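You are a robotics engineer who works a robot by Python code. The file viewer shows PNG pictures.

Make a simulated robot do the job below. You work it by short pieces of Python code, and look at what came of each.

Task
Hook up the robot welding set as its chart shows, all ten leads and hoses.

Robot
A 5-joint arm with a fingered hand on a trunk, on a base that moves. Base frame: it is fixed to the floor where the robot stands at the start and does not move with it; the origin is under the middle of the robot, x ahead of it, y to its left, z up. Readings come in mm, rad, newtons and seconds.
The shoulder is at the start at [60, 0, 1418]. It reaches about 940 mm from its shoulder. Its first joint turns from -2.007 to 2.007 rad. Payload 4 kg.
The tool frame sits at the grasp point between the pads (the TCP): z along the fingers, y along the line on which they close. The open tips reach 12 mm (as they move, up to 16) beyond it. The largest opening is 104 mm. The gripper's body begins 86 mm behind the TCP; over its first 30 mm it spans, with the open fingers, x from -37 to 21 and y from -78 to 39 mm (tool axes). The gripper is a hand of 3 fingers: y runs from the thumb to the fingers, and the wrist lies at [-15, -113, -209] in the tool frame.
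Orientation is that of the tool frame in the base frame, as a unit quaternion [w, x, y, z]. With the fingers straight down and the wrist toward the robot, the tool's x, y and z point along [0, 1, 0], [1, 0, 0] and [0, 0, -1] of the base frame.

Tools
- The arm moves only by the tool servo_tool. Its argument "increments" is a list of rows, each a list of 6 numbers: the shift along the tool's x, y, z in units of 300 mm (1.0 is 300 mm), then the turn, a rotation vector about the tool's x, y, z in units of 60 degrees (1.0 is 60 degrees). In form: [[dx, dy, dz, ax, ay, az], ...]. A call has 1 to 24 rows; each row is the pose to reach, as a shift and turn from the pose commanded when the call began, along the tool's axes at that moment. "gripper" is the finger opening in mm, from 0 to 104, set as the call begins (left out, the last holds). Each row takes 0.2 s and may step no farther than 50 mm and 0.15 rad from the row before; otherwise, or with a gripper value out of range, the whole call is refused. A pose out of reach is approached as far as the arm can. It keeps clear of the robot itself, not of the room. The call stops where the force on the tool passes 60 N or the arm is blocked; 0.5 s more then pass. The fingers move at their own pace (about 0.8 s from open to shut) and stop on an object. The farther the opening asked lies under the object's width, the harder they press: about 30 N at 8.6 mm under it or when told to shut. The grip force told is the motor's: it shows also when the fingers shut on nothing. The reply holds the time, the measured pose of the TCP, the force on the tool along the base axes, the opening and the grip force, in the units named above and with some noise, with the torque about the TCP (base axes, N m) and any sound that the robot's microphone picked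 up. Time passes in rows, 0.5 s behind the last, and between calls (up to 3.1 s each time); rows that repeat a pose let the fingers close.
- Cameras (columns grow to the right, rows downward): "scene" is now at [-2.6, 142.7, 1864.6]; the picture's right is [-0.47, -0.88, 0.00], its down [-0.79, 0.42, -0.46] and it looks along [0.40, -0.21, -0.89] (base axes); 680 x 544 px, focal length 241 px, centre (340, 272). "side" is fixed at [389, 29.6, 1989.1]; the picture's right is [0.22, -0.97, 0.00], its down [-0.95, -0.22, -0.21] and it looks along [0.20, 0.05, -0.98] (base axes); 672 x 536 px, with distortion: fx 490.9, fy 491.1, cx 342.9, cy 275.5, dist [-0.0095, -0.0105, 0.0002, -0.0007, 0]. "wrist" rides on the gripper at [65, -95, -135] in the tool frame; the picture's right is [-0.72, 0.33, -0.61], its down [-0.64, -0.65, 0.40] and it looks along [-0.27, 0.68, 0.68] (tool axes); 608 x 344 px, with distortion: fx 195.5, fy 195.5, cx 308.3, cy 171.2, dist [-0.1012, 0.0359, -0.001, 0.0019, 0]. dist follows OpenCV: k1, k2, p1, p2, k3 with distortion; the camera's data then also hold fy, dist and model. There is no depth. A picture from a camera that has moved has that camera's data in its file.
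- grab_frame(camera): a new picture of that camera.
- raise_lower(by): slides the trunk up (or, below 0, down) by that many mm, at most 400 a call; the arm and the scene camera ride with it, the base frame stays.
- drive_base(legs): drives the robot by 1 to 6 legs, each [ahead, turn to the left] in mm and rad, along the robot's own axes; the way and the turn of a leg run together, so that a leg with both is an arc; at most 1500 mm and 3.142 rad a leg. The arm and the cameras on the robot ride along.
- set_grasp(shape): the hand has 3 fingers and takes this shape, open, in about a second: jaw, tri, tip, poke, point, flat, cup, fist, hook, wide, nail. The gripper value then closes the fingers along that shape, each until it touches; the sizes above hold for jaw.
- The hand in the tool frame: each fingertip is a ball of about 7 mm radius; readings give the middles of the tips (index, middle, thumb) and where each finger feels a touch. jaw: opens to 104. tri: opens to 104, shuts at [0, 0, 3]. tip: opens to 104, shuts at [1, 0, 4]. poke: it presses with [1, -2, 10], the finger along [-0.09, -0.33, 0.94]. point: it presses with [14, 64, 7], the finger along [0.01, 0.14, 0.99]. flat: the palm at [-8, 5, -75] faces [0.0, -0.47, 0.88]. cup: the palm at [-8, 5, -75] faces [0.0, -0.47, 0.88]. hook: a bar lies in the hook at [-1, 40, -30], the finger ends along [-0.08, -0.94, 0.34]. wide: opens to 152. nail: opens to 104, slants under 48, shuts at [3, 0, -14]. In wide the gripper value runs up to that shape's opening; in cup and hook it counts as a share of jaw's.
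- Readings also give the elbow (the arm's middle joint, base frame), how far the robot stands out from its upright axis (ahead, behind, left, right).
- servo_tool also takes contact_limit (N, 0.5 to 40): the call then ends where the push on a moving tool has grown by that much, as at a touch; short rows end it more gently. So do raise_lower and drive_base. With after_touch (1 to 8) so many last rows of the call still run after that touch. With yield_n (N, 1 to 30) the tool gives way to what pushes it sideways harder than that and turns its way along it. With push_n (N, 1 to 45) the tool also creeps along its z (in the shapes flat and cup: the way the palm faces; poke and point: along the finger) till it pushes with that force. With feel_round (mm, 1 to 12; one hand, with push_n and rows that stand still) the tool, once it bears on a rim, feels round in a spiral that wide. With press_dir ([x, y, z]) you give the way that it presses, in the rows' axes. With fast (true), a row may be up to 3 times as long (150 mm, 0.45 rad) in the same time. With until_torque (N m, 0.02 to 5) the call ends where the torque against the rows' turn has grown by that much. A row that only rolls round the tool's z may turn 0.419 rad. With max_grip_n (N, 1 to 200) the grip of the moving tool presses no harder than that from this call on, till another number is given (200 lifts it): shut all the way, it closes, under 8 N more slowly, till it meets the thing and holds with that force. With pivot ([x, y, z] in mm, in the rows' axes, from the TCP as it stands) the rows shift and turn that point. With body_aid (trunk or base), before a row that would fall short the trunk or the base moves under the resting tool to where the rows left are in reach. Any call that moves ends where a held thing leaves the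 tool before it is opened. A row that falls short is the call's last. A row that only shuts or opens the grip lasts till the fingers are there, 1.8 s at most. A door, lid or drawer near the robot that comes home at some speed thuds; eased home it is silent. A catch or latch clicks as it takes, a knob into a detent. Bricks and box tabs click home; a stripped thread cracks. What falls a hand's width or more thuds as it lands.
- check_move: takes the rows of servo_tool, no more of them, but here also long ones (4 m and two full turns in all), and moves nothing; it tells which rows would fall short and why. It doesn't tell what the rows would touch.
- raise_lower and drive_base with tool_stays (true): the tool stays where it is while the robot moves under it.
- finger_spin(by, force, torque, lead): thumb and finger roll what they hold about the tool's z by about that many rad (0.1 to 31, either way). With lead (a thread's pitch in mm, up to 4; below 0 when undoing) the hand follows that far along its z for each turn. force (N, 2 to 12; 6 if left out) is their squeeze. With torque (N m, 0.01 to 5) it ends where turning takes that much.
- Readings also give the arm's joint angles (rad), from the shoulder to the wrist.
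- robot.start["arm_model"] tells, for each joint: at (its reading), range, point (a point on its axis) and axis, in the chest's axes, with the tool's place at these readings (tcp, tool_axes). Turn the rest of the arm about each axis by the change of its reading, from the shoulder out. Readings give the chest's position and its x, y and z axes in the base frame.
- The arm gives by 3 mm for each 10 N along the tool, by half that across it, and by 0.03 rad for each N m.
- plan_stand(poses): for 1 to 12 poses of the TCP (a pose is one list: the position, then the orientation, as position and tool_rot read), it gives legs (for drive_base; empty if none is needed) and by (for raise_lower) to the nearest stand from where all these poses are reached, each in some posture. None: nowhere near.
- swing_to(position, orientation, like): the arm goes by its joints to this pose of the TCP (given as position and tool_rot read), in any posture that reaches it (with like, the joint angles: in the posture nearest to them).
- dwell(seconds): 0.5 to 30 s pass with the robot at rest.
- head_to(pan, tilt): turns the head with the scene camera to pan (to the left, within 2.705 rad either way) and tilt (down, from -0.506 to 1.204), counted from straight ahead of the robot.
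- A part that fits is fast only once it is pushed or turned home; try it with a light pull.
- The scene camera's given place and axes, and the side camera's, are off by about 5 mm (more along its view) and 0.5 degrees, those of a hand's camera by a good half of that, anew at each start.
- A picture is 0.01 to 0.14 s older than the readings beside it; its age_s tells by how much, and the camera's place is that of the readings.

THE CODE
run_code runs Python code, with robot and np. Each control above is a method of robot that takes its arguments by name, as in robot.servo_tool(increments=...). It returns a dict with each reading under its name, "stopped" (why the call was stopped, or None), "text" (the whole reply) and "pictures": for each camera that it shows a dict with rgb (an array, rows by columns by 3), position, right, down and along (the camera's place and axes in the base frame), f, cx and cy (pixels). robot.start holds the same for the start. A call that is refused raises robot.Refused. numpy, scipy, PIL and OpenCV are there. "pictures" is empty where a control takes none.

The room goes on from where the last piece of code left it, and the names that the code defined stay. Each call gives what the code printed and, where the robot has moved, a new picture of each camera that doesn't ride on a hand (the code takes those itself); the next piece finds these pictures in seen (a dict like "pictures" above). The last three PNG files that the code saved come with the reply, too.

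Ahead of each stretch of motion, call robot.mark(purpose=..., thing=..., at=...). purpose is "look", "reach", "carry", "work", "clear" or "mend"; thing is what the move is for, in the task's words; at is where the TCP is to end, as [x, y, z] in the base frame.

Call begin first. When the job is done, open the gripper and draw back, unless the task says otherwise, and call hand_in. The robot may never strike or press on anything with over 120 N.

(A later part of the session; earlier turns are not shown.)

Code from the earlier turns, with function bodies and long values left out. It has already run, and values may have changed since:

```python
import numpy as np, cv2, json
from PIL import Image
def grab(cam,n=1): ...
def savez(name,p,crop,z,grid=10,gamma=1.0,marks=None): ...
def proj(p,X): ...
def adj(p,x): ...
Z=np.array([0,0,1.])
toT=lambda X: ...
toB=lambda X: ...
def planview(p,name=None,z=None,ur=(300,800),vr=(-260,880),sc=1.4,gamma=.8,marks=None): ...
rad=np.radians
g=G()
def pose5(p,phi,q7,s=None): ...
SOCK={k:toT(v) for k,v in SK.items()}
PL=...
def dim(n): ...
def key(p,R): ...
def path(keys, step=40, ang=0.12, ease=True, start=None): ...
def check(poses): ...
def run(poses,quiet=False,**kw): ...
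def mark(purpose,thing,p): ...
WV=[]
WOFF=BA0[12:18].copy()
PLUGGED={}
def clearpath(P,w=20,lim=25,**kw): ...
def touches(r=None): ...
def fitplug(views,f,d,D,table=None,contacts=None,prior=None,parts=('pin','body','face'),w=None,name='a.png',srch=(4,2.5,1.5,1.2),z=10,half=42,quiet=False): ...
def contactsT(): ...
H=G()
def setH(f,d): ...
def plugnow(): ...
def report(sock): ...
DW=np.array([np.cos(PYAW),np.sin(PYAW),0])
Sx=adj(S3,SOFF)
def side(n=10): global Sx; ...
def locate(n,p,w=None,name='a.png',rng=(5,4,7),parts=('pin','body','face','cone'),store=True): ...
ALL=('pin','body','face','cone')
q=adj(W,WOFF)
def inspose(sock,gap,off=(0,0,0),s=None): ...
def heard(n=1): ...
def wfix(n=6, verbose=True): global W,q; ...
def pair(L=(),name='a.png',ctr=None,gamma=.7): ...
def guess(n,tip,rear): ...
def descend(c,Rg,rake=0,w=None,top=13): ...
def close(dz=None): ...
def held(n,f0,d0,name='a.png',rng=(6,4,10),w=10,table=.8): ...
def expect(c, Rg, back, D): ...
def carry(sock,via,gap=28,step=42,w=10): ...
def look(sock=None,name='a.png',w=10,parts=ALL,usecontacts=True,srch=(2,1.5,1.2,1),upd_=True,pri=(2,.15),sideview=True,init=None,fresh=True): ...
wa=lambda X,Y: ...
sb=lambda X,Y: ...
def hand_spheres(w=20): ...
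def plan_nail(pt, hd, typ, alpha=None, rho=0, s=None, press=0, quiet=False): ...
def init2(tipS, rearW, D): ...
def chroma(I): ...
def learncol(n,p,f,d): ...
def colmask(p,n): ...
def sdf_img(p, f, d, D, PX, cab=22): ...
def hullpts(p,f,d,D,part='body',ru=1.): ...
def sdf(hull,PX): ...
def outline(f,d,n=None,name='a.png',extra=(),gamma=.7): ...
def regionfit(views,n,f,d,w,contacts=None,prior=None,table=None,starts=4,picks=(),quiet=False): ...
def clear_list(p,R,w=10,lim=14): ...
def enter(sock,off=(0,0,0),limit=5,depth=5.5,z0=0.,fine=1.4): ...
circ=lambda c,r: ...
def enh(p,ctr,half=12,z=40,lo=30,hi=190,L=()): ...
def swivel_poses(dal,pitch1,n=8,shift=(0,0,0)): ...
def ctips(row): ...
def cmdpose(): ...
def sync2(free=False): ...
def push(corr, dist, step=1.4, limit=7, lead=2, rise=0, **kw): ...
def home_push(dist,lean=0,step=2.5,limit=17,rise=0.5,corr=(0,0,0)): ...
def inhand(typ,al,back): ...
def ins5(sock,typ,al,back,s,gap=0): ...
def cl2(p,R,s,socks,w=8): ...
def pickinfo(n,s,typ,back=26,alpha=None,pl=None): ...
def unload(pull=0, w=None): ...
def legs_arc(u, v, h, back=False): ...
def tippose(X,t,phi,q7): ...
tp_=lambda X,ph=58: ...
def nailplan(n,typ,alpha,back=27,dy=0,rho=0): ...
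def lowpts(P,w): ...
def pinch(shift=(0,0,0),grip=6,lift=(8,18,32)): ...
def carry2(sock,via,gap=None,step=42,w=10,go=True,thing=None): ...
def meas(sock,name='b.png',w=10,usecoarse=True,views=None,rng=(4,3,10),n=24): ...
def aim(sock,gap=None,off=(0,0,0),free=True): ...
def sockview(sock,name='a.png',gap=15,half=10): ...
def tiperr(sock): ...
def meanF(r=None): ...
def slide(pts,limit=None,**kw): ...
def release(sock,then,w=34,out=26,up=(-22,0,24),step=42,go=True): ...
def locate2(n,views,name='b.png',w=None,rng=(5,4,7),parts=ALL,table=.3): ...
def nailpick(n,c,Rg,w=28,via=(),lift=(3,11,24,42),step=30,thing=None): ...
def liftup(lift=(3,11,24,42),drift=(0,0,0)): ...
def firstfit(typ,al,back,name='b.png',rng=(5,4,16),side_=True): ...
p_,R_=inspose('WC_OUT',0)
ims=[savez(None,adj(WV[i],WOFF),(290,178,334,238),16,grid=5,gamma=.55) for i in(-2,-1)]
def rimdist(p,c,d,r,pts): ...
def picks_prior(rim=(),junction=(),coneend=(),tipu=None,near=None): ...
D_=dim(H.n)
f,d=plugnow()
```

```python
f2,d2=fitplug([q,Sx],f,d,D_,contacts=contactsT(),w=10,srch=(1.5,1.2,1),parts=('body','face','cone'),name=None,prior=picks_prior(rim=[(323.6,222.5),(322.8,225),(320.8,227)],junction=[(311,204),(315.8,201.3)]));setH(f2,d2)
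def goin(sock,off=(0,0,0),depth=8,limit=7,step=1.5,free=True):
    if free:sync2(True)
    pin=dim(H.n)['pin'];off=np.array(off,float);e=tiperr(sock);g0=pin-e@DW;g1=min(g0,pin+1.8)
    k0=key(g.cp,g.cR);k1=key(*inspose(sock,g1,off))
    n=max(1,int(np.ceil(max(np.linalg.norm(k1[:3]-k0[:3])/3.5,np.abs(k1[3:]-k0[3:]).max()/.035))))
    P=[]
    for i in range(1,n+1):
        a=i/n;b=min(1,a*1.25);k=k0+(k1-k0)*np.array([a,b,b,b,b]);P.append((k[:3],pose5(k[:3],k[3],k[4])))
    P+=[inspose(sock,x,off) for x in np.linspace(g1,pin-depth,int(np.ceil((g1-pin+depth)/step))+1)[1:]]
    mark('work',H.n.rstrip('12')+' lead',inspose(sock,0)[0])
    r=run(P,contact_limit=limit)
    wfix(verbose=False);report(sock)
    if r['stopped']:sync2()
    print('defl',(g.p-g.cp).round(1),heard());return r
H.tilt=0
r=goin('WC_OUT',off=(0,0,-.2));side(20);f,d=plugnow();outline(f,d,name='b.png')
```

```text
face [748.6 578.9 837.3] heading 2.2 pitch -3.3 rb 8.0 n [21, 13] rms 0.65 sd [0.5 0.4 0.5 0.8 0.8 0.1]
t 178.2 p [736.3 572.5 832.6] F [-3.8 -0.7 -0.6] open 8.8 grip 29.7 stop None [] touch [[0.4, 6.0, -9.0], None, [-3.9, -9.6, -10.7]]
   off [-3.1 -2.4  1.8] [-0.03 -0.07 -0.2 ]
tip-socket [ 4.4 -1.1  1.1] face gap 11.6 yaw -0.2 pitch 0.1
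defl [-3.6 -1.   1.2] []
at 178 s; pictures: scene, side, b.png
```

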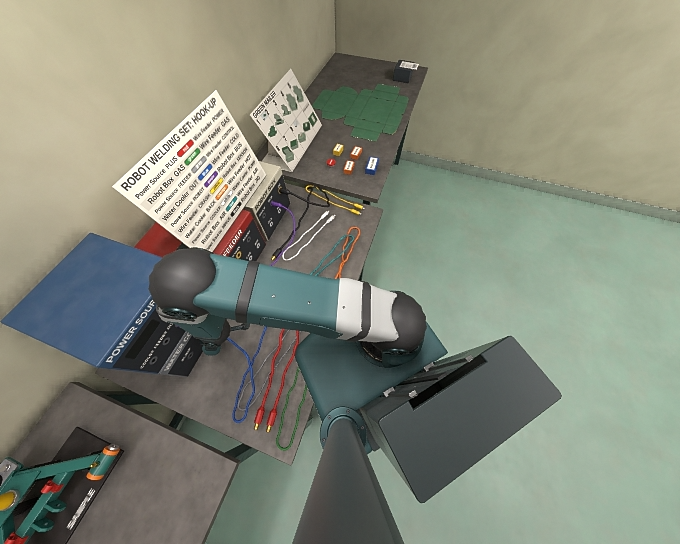

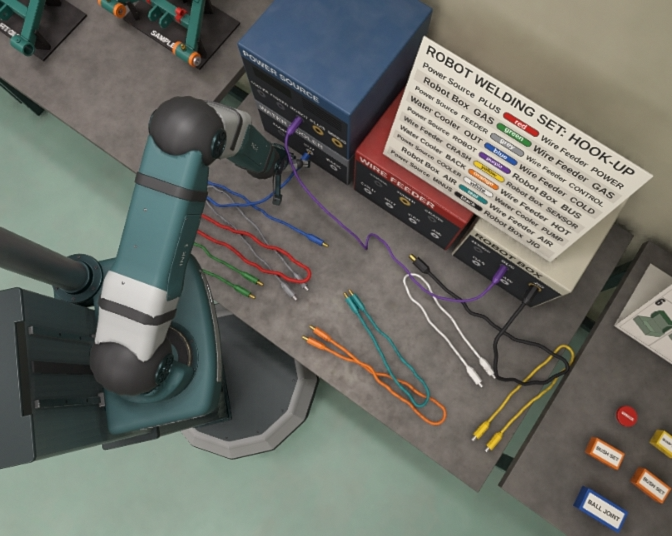

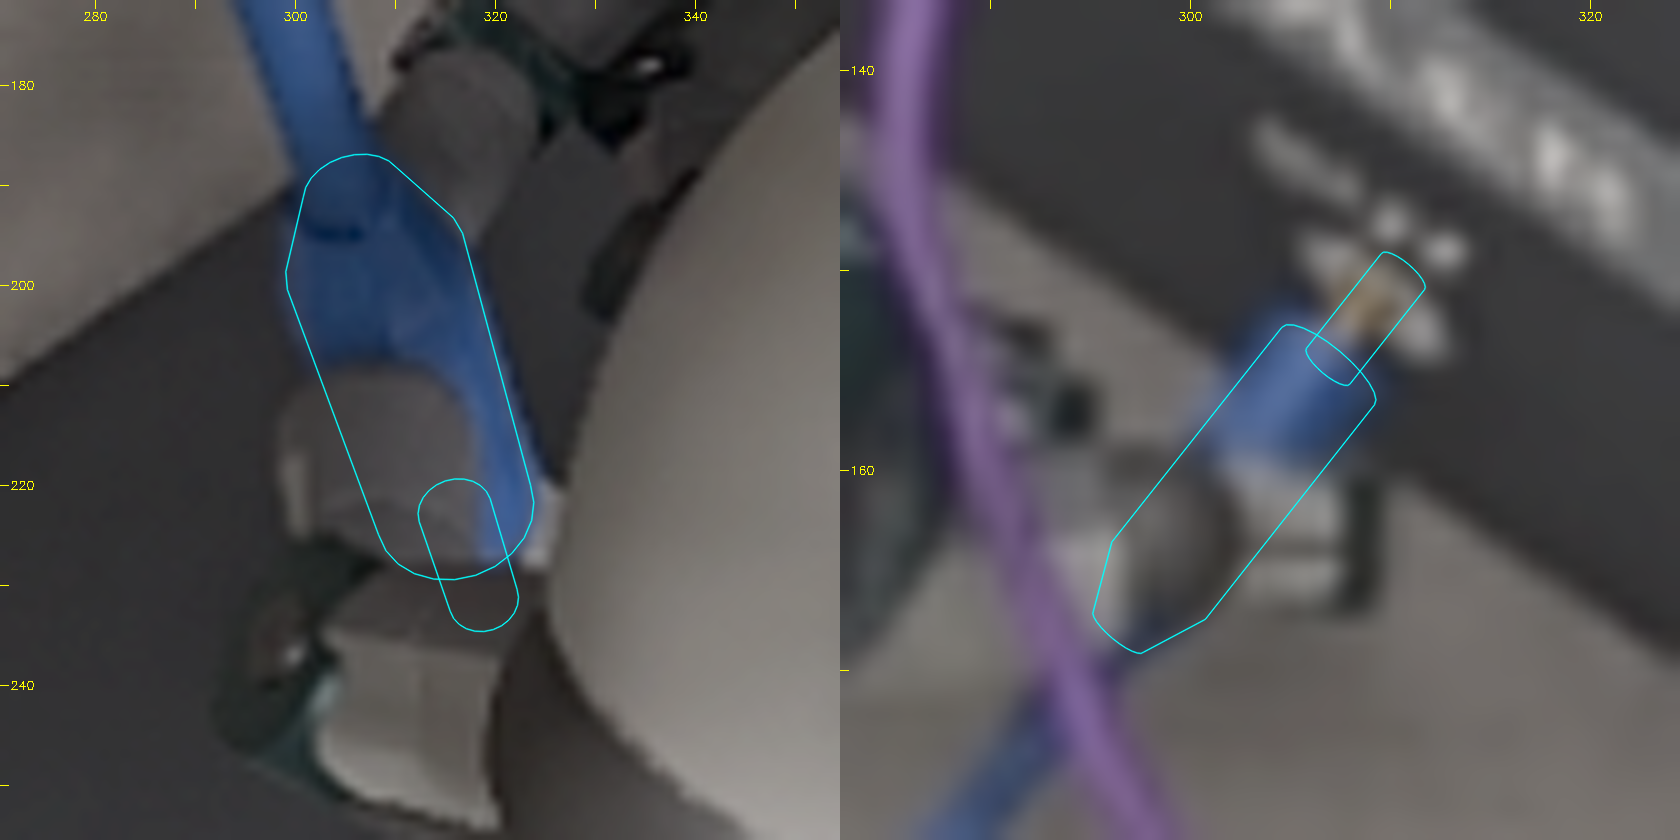

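```python
r=home_push(16,lean=2,rise=0.3,limit=16,step=3)
wfix(verbose=False);report('WC_OUT');print('defl',(g.p-g.cp).round(1));side();planview(Sx,'a.png',ur=(400,800),vr=(250,830),sc=2.2)
```

```text
t 179.9 p [748.8 572.  833.5] F [-16.    3.5  -1.5] open 8.9 grip 29.9 stop None ['heard: snap'] touch [[0.4, 6.6, -9.3], None, [-2.8, -9.0, -9.9]]
   off [-6.9 -2.9  2.2] [-0.28  0.01  0.13]
['heard: snap'] [-0.11, -0.2, 0.04] [[3.9, 11.5, -13.8], [-9.3, -1.8, -58.6], [-1.6, -14.2, -15.5]]
tip-socket [15.5 -0.6  0.9] face gap 0.5 yaw 0.1 pitch -0.0
defl [-8.5 -0.7  0.8]
at 180 s; pictures: scene, side, a.png
```

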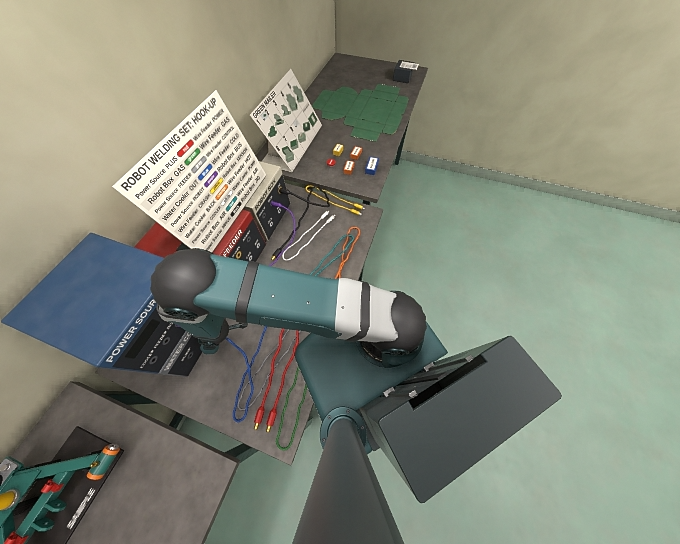

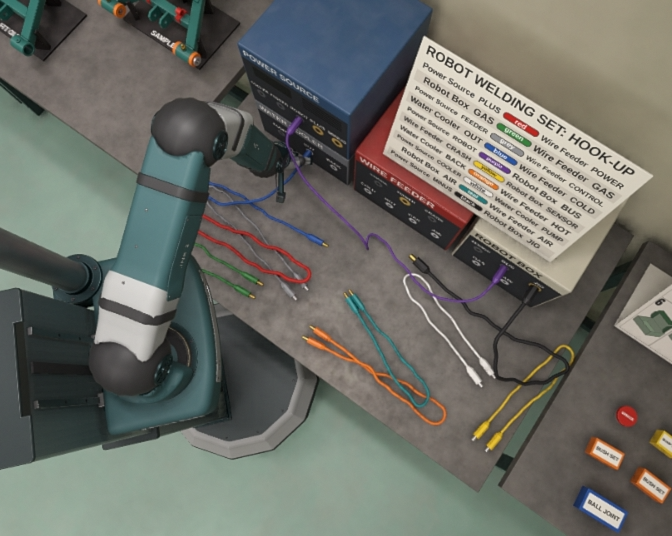

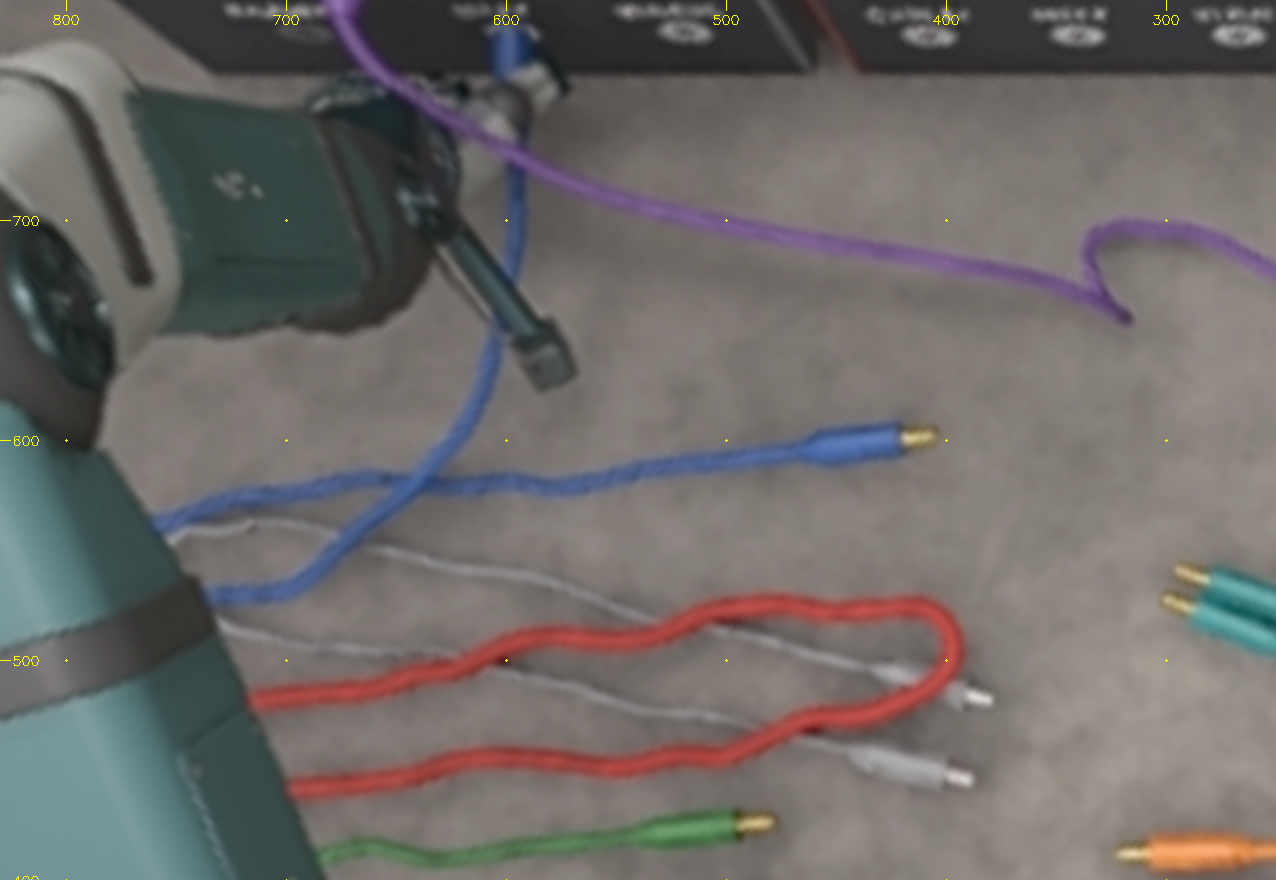

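```python
PL['blue1']=(600,421,-84);locate('blue1',Sx,name='b.png')
c,Rg=nailplan('blue1',-1,26,26);kg=key(c,Rg);print(g.cR.round(2))
release('WC_OUT',[np.r_[610,570,885,rad(52),rad(-80)],kg+[-6,14,70,0,0]],up=(-36,0,0),w=30)
wfix();side();locate2('blue1',[q,Sx],'b.png',w=30);savez('a.png',q,(0,0,608,344),2,grid=20,gamma=.75)
```

```text
face [600.9 419.5 787. ] heading -83.0 pitch -0.1 rb 7.8 n [55] rms 0.75 sd [0.4 0.6 0.2 0.9 0.5 0.3]
alpha 26.0 turn 22.0 D380 r270 radial-1 j1 41 j2 1.22 j4 2.21 j6 -1.05 roll-39 pitch46 TCP [601.8 438.  777. ]
[[-0.77  0.02  0.63]
 [-0.34  0.83 -0.44]
 [-0.53 -0.56 -0.63]]
17 {} every row is in reach

t 185.9 p [594.5 450.7 849.7] F [0.7 0.3 2.6] open 31.1 grip 0.0 stop None [] touch [None, None, None]
   off [-1.3 -1.4  2.7] [-0.44  0.07 -0.04]
camfix rings 3 labels 7 [-0.63  0.    0.68] sd [0.28 0.31 0.17] max res 1.7
face [601.1 421.  786.9] heading -82.9 pitch -0.3 rb 7.6 n [74, 45] rms 0.71 sd [0.2 0.2 0.2 0.5 0.5 0.1]
at 186 s; pictures: scene, side, b.png, a.png
```

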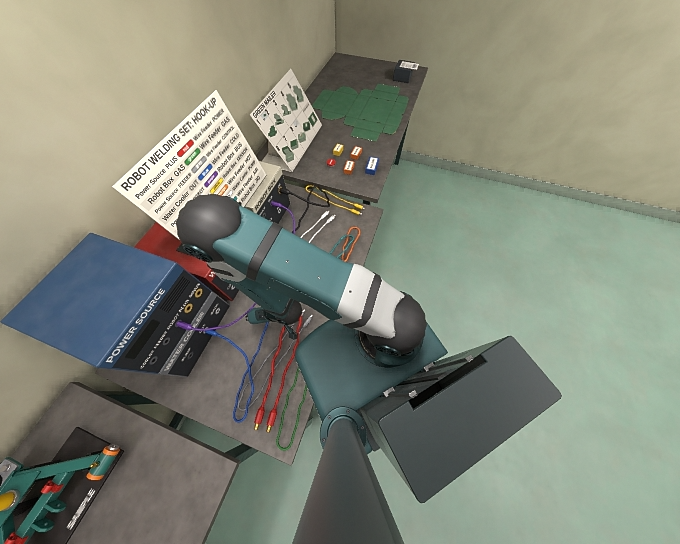

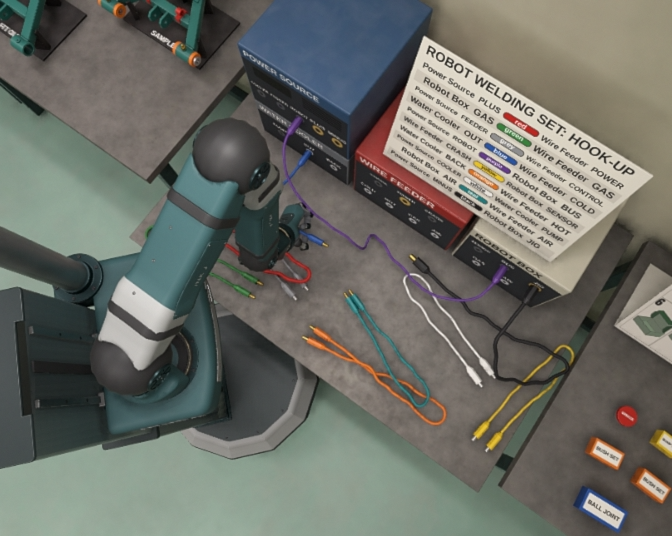

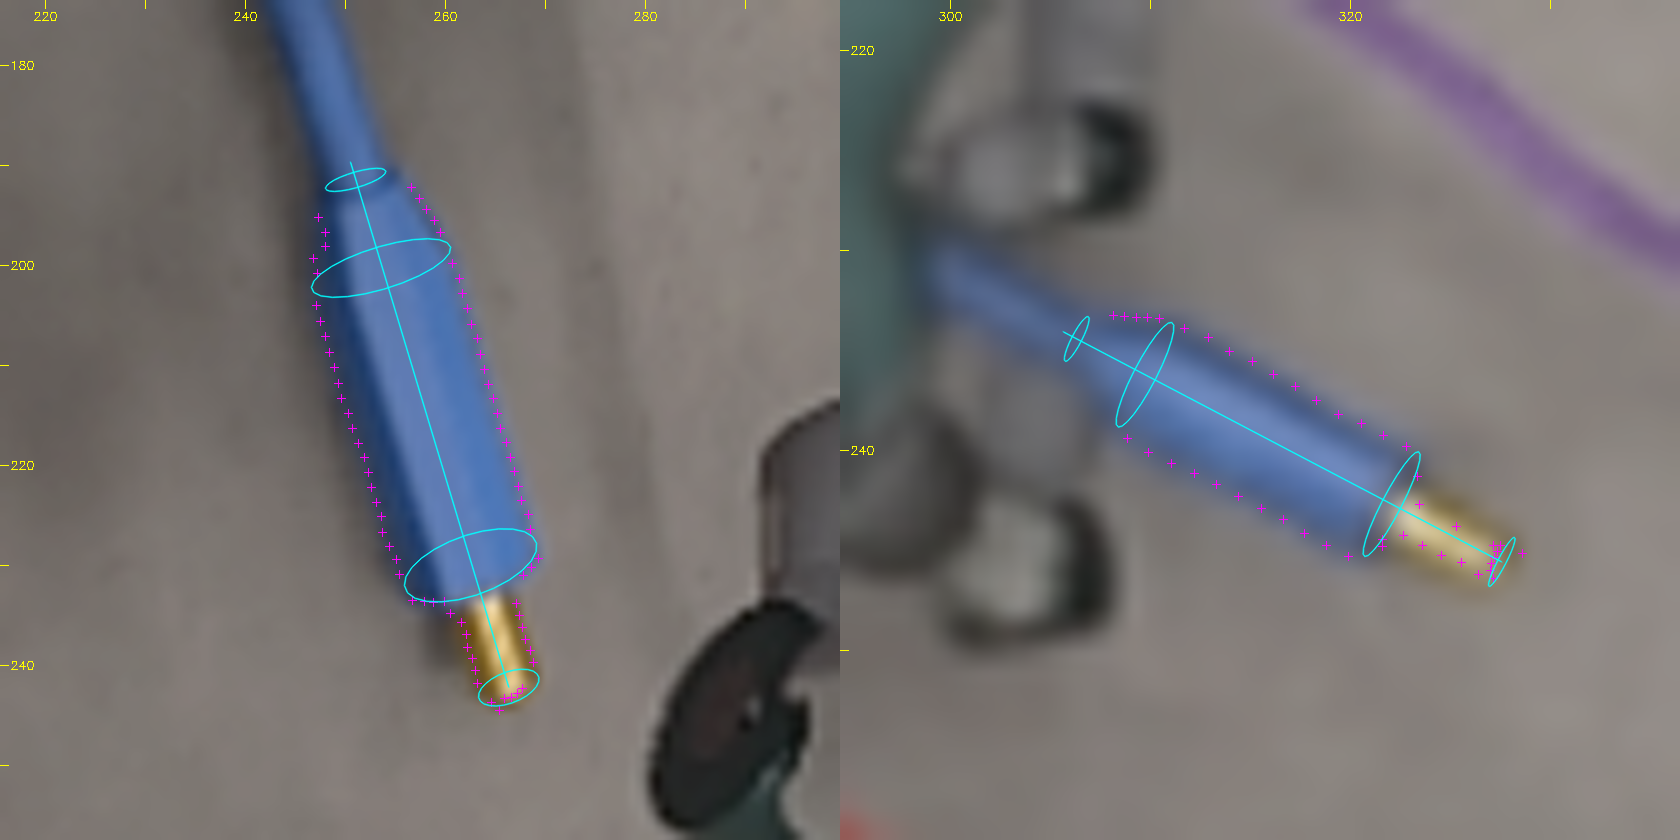

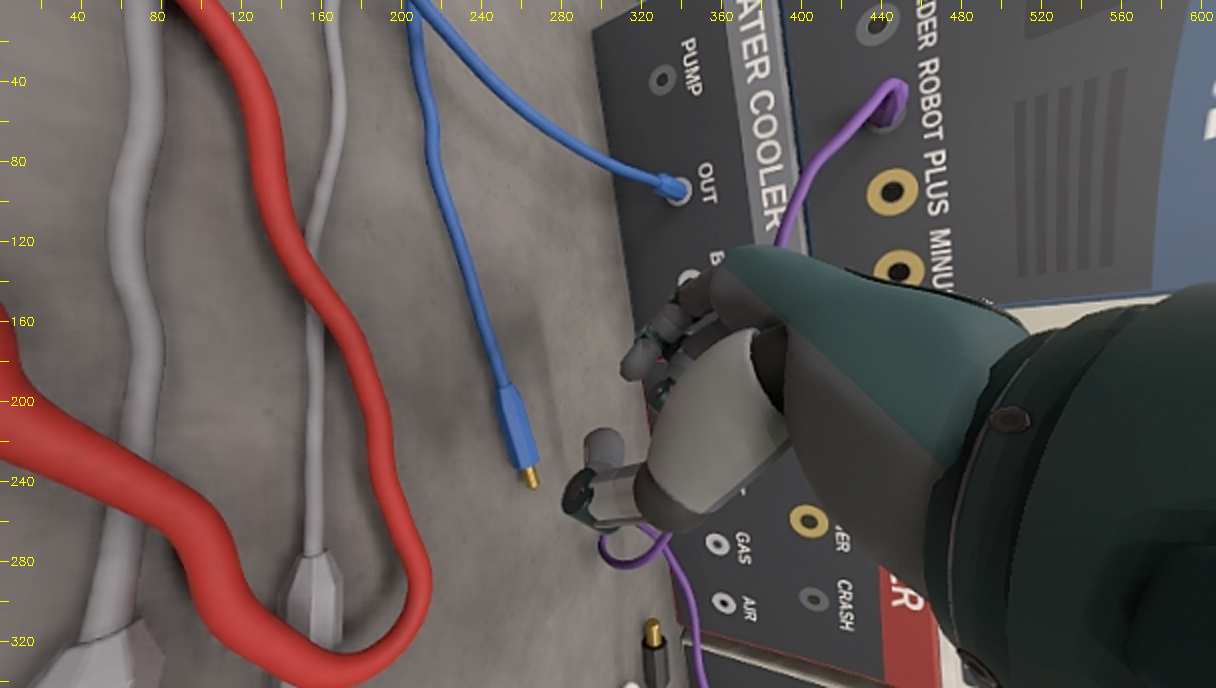

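```python
C=grab('scene',12)
Image.fromarray(np.hstack([savez(None,Sx,(270,170,350,260),9,gamma=.7),savez(None,C,(215,285,295,375),9,gamma=.7)])).save('a.png')
print('defl',(g.p-g.cp).round(1),g.r['wrist_torque'],g.r['trunk travel left (down, up)'],[l['ft_force'] for l in g.log[-3:]])
```

```text
defl [-1.  -1.3  1.8] [0.01, 0.02, 0.02] [-753.0, 237.0] [[-13.5, 9.3, -1.5], [3.4, 4.0, -4.1], [0.8, 0.0, 2.6]]
at 186 s; pictures: a.png
```

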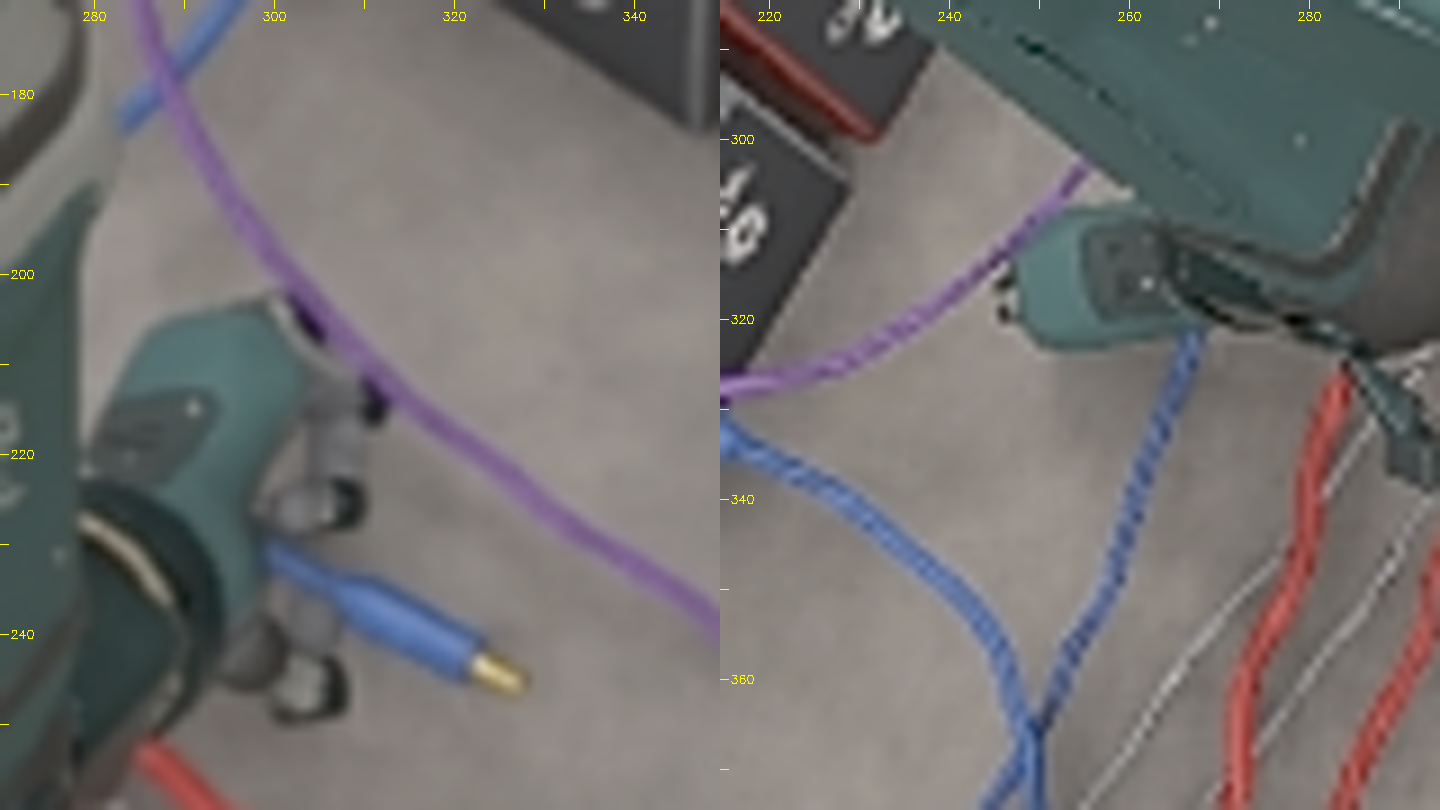

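```python
def release(sock,then,w=34,out=26,up=(-22,0,24),step=42,go=True):
    PLUGGED[sock]=H.n
    k0=key(g.cp,g.cR);df=g.p-g.cp;k0[:3]=g.cp+df*[1,.3,.3]-DW*.5;zt=g.cR[:,2];mk=lambda k:(k[:3],pose5(k[:3],k[3],k[4]))
    km=k0.copy();km[:3]=(g.cp+k0[:3])/2
    ks=[k0+np.r_[-zt*out,0,0],k0+np.r_[-zt*(out+10)+np.array(up),0,0]]+list(then)
    P=[mk(k0)]*2+path(ks,step=step,start=k0);cw=clearpath(P[5:],w,12);ck=check(P);print(len(P),cw,ck[:22] if ck.startswith('every') else ck)
    if go and ck.startswith('every') and all(v[0]>2 for k,v in cw.items() if k!=sock):
        mark('clear',H.n.rstrip('12')+' lead',P[-1][0]);run([mk(km),mk(k0)],quiet=True);print('  unloaded F',g.F.round(1));run(P[1:],gripper=w);return True
    print('NOT RUN');return False
sync2();g.off=g.off+(g.p-g.cp)*.5;sync2()
c,Rg=nailplan('blue1',-1,26,26)
r=nailpick('blue1',c-Z*.5,Rg)
if sum(t is not None for t in touches())>=2:
    liftup(drift=(-6,0,0));firstfit(-1,22,26)
```

```text
alpha 26.0 turn 22.1 D381 r270 radial-1 j1 41 j2 1.22 j4 2.20 j6 -1.05 roll-39 pitch46 TCP [602.  439.5 777. ]
  at table F [-0.6 -0.1  0.7] z 776.2 plan 776.5 [None, None, None]
t 187.9 p [602.  437.8 776.5] F [0.5 0.  2.4] open 28.5 grip 0.1 stop None ['mean force: [-0.09, -0.05, 0.63]'] touch [[5.5, 17.0, -7.0], None, None]
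  pressed F [-0.1 -0.1  0.6] z 776.5
t 190.0 p [602.1 439.4 776.3] F [ 1.4 -0.7  2.3] open 13.8 grip 6.0 stop None ['mean force: [0.33, -0.07, 2.05]'] touch [[5.0, 7.4, -12.5], None, [1.8, -8.7, -11.4]]
t 191.7 p [596.  438.1 819.2] F [-0.4 -0.1 -0.1] open 10.8 grip 13.7 stop None [] touch [[4.1, 7.0, -14.6], None, [0.6, -7.7, -15.2]]
   off [ 0.3 -2.6  2. ] [-0.32 -0.03 -0.12]
[[2.5, 12.1, -14.6], [-8.8, -1.6, -58.4], [1.1, -13.3, -15.3]]
camfix rings 4 labels 5 [-0.83 -1.15 -0.13] sd [0.26 0.25 0.16] max res 1.7
face [598.8 422.9 833. ] heading -72.1 pitch 7.2 rb 7.6 n [23, 28] rms 0.72 sd [0.5 0.5 0.8 1.6 1.7 0.1]
in hand [-20.6  -5.3  -5.9] [-0.928 -0.192  0.318] alpha 18.5 back 25.1
at 192 s; pictures: scene, side, b.png
```

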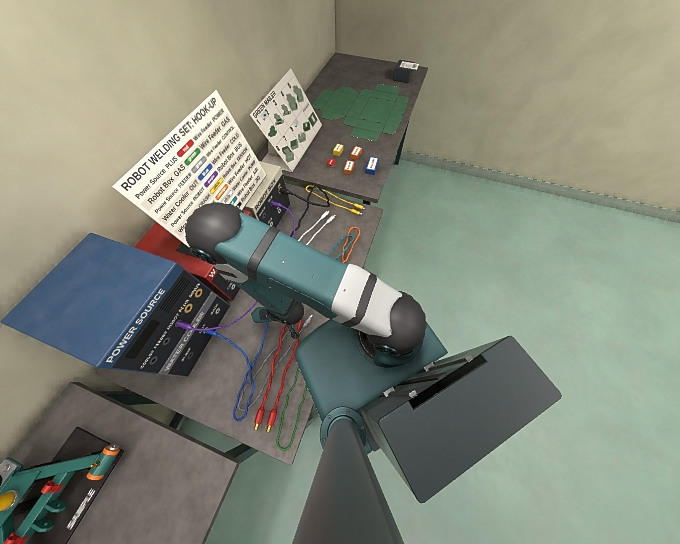

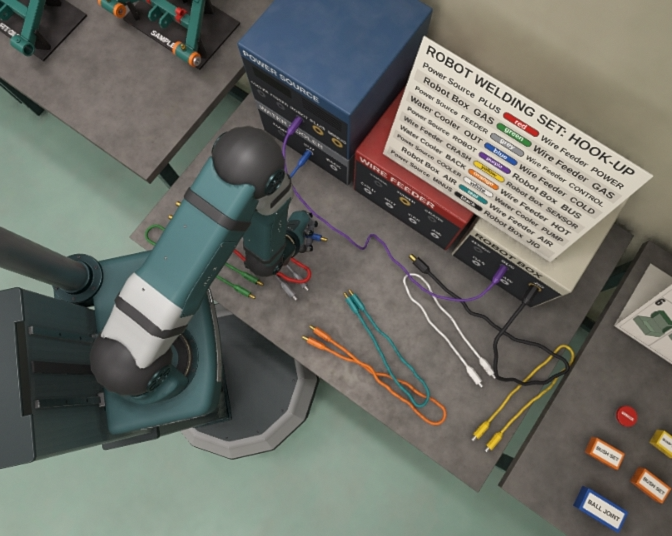

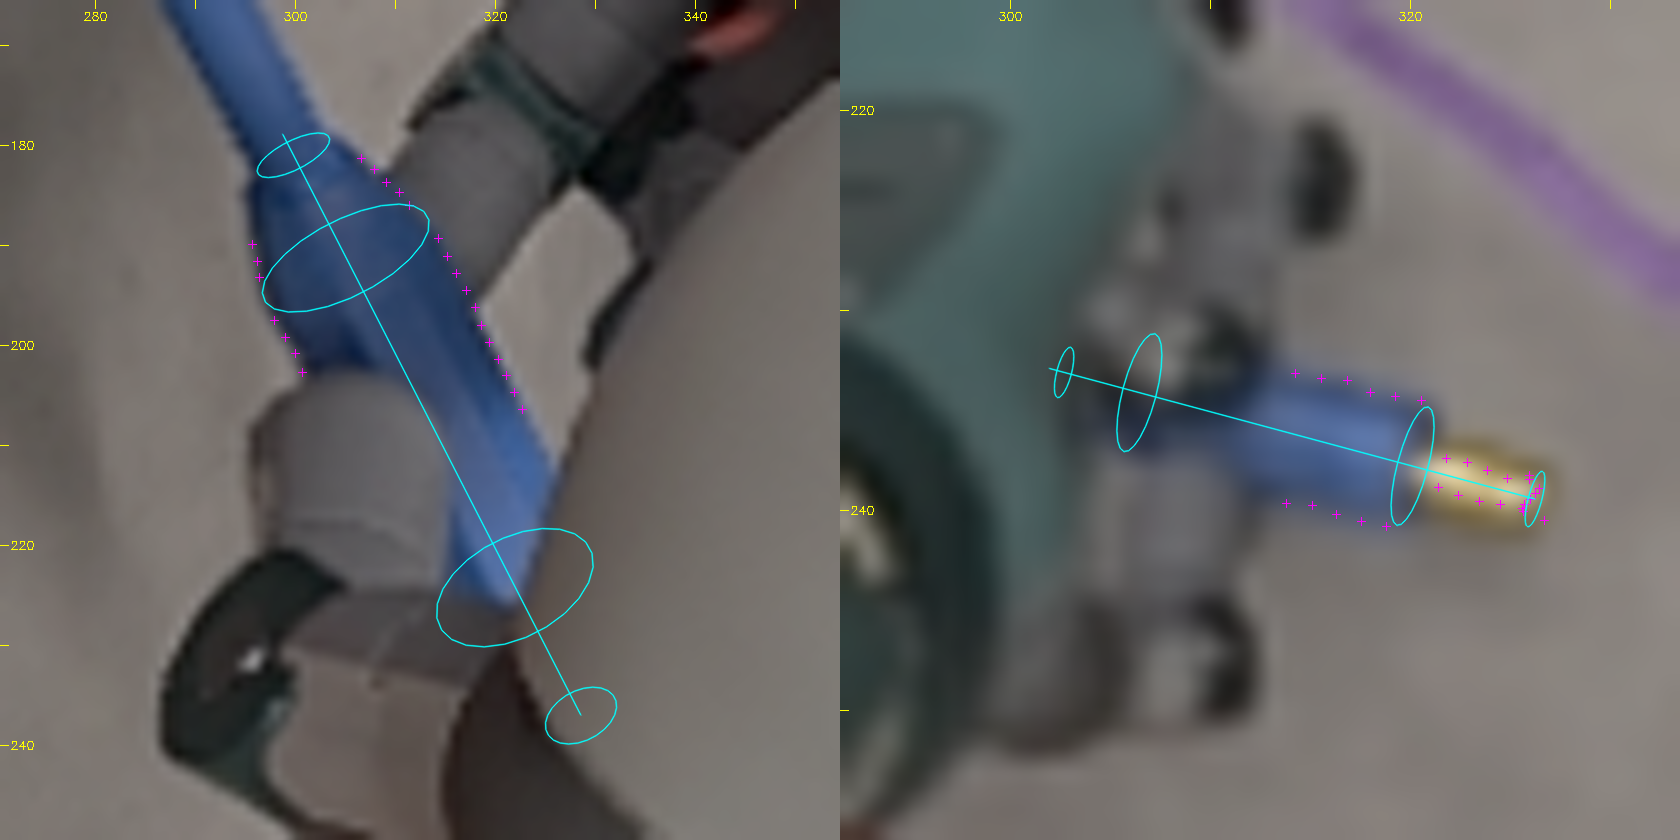

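```python
H.tilt=0
P=carry2('WF_COLD',[(596,425,875,.15),(645,405,905,.6),(700,396,872,.95)],gap=24)
meas('WF_COLD');print((toT(q['position'])-SOCK['WF_COLD']).round());savez('a.png',q,(285,170,340,240),14,grid=5,gamma=.55)
```

```text
15 final D555 r524 radial-3 j1 40 j2 1.13 j4 1.52 j6 0.35 roll-113 pitch82 {'PS': (5.1, 28, 0), 'WF': (-0.8, 28, 0)} way {} every row is in reach

t 195.0 p [725.4 390.4 823.4] F [0.1 0.7 0. ] open 8.2 grip 14.1 stop None [] touch [[4.1, 7.4, -14.7], None, [0.0, -8.9, -13.7]]
   off [ 0.6 -1.8 -0.1] [-0.01 -0.23 -0.19]
camfix rings 1 labels 2 [ 1.52 -1.06  0.36] sd [0.22 0.25 0.22] max res 0.8
face [743. 398. 839.] heading -0.9 pitch 13.2 rb 7.5 n [25, 27] rms 0.64 sd [0.6 0.6 2.6 1.3 6.5 0.1]
  moved in hand [ 0.1 -3.7 -3.4] [-0.  -8.5 -9.7]
  in hand [-20.4  -9.1  -9.2] [-0.929 -0.34   0.148] defl [0.4 0.1 0. ]
tip-socket [-8.5 -1.1  8.7] face gap 24.1 yaw -1.0 pitch 13.2
[-127.  -24.  144.]
at 195 s; pictures: scene, side, b.png, a.png
```

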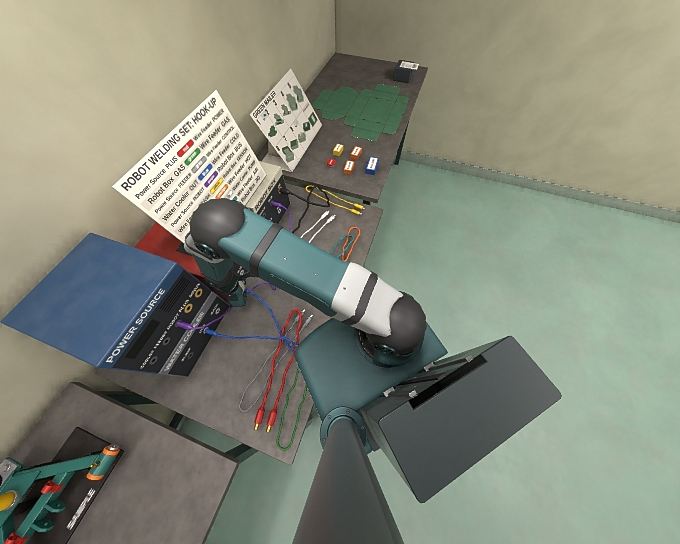

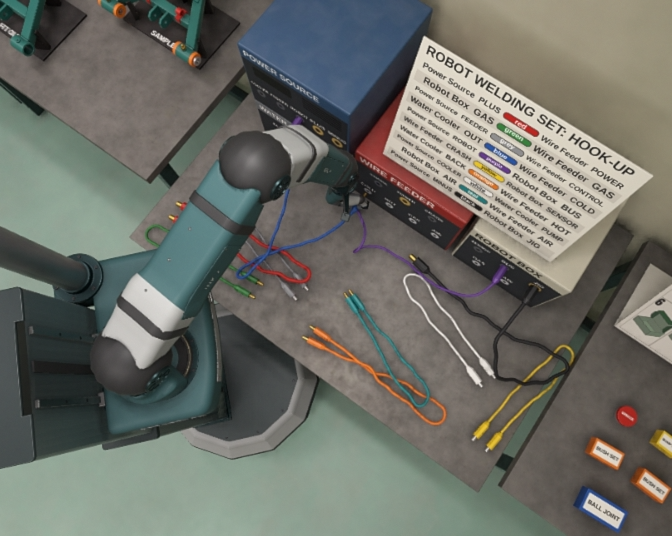

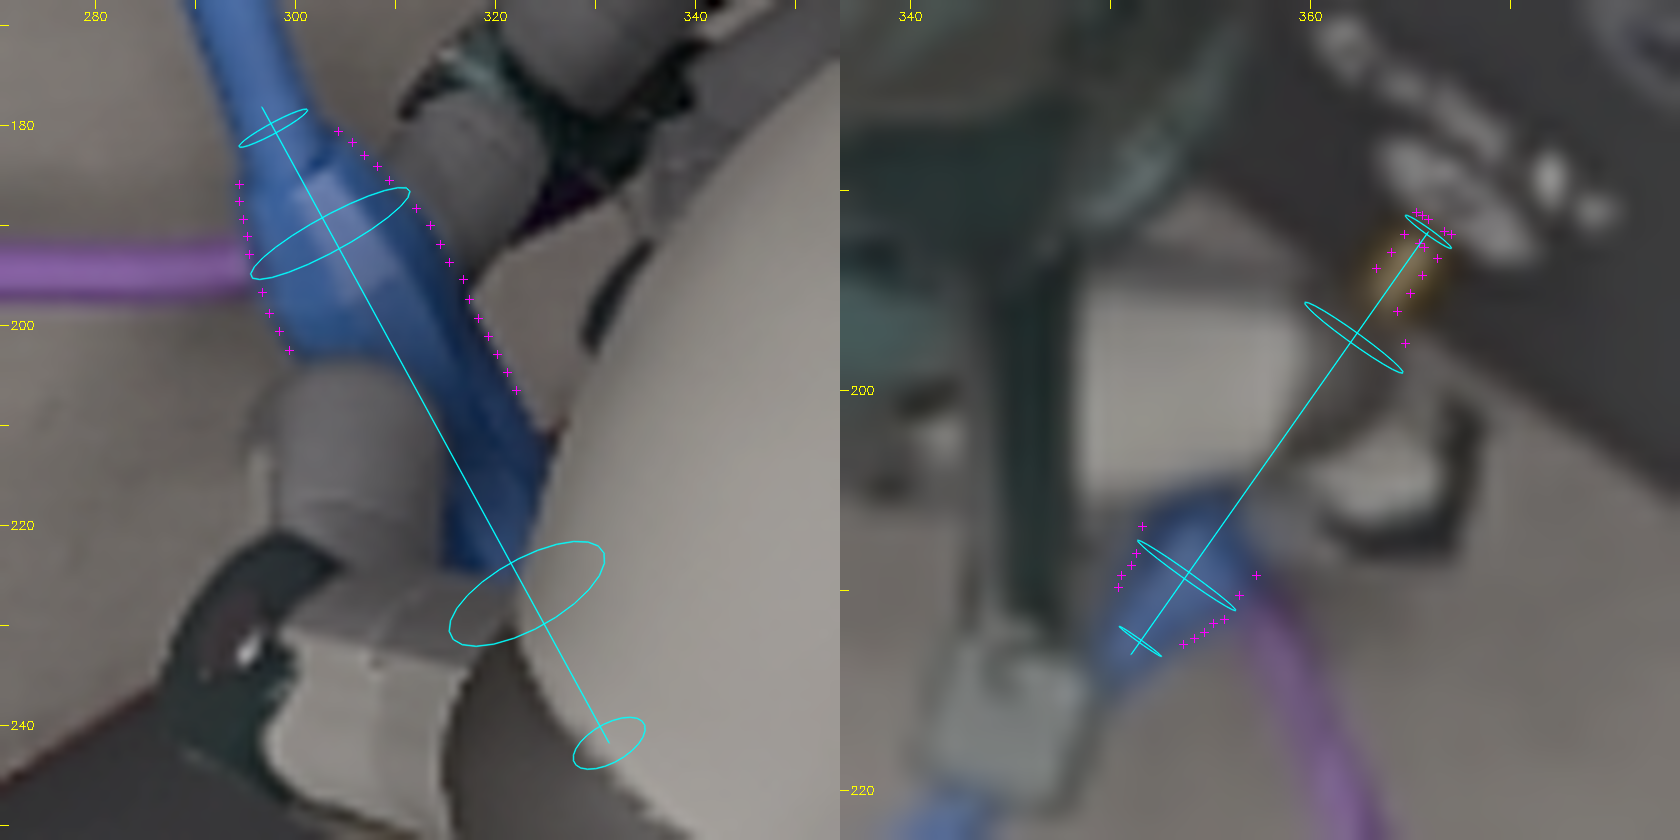

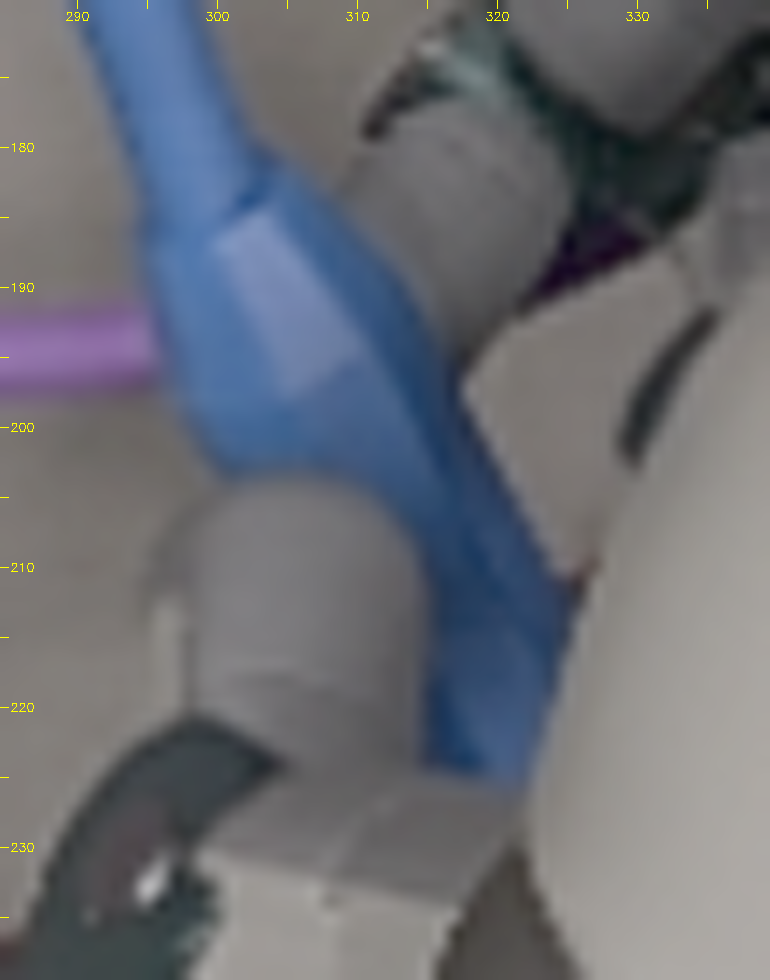

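```python
Hf0,Hd0=np.array([-20.6,-5.3,-5.9]),np.array([-.928,-.192,.318]);Hd0/=np.linalg.norm(Hd0)
fp,dp=g.p+g.R@Hf0,g.R@Hd0;D_=dim(H.n);print((fp+16*dp-SOCK['WF_COLD']).round(1))
for near in(None,(fp,dp,1.5,.07)):
    f2,d2=fitplug([q,Sx],fp,dp,D_,contacts=contactsT(),w=10,srch=(1.5,1.2,1),parts=ALL,name='b.png',prior=picks_prior(junction=[(305,198),(307.7,196.4),(310.5,194.7)],coneend=[(300,186.2),(303,184.2)],near=near))
    print((f2+16*d2-SOCK['WF_COLD']).round(1),(g.R.T@(f2-g.p)).round(1),(g.R.T@d2).round(3))
C=grab('scene',16);savez('a.png',C,(215,275,265,320),18,gamma=.6,marks=[proj(C,toB(f2+16*d2)),proj(C,toB(SOCK['WF_COLD']))])
```

```text
[-7.6  0.1  0.2]
face [743.  399.  832.1] heading 1.9 pitch -5.4 rb 7.5 n [25, 26] rms 0.76 sd [0.4 0.4 0.9 0.7 1.2 0.1]
[-8.2  0.7 -3.4] [-19.9  -3.9  -4.6] [-0.923 -0.103  0.371]
face [743.2 398.9 832.1] heading 1.5 pitch -5.1 rb 7.5 n [24, 27] rms 0.71 sd [0.4 0.3 0.9 0.6 1.2 0.1]
[-8.   0.4 -3.3] [-20.   -4.   -4.4] [-0.922 -0.111  0.371]
at 195 s; pictures: b.png, a.png
```

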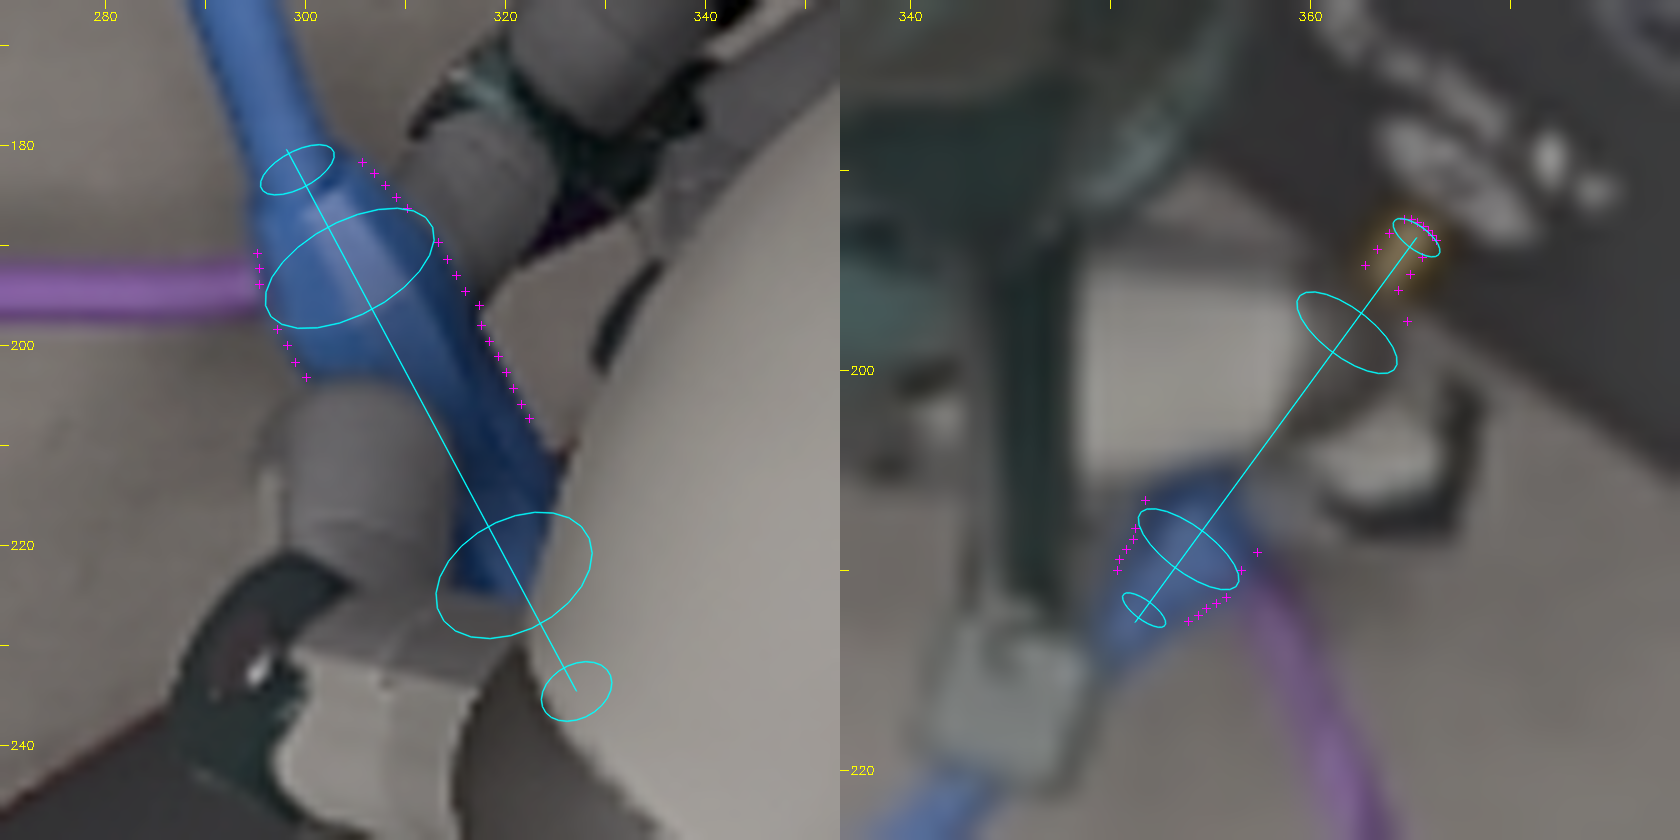

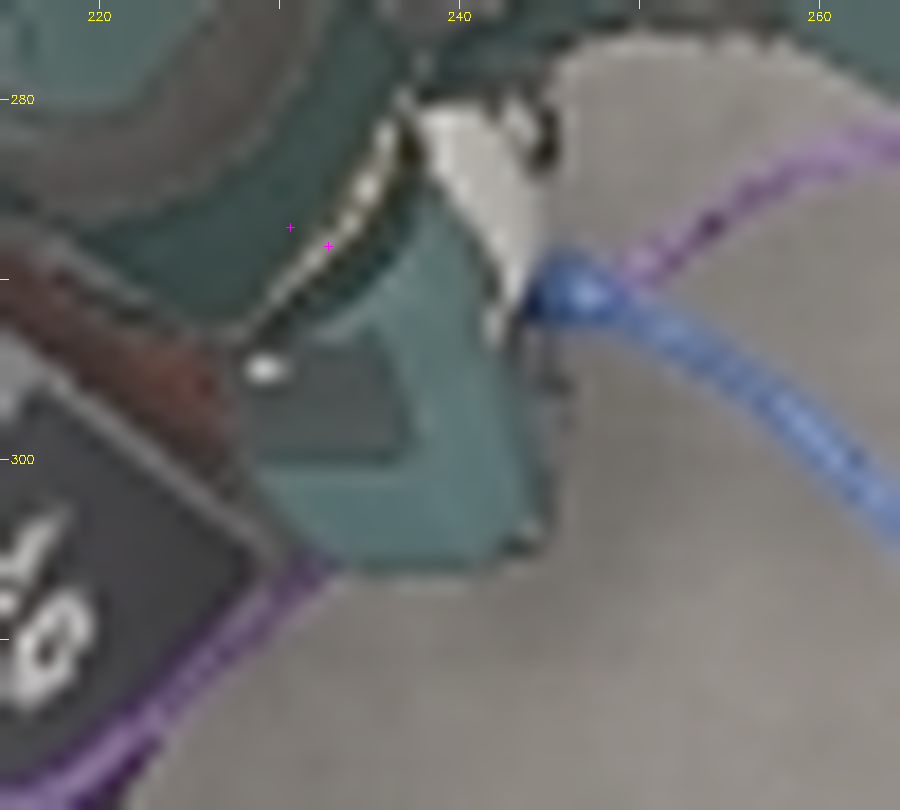

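```python
fm=f2*.6+fp*.4;dm=d2*.6+dp*.4;dm/=np.linalg.norm(dm);setH(fm,dm);report('WF_COLD')
H.tilt=1;print(clearpath([inspose('WF_COLD',0)],10,12))
r=goin('WF_COLD',limit=6);side(20);f,d=plugnow();outline(f,d,name='b.png')
```

```text
tip-socket [-7.8  0.3 -1.9] face gap 23.8 yaw 0.8 pitch -2.9
{'PS': (11.1, 28, 0), 'WF': (6.4, 28, 0)}
t 197.7 p [739.5 391.9 823.7] F [-3.4  0.1  1.9] open 8.1 grip 29.7 stop None [] touch [[4.1, 6.9, -13.2], None, [2.8, -8.5, -14.3]]
   off [-2.2 -0.6  0.5] [-0.03  0.06  0.11]
tip-socket [ 6.8  0.5 -0. ] face gap 9.2 yaw 0.1 pitch 0.9
defl [-1.2  0.5 -0.1] []
at 198 s; pictures: scene, side, b.png
```

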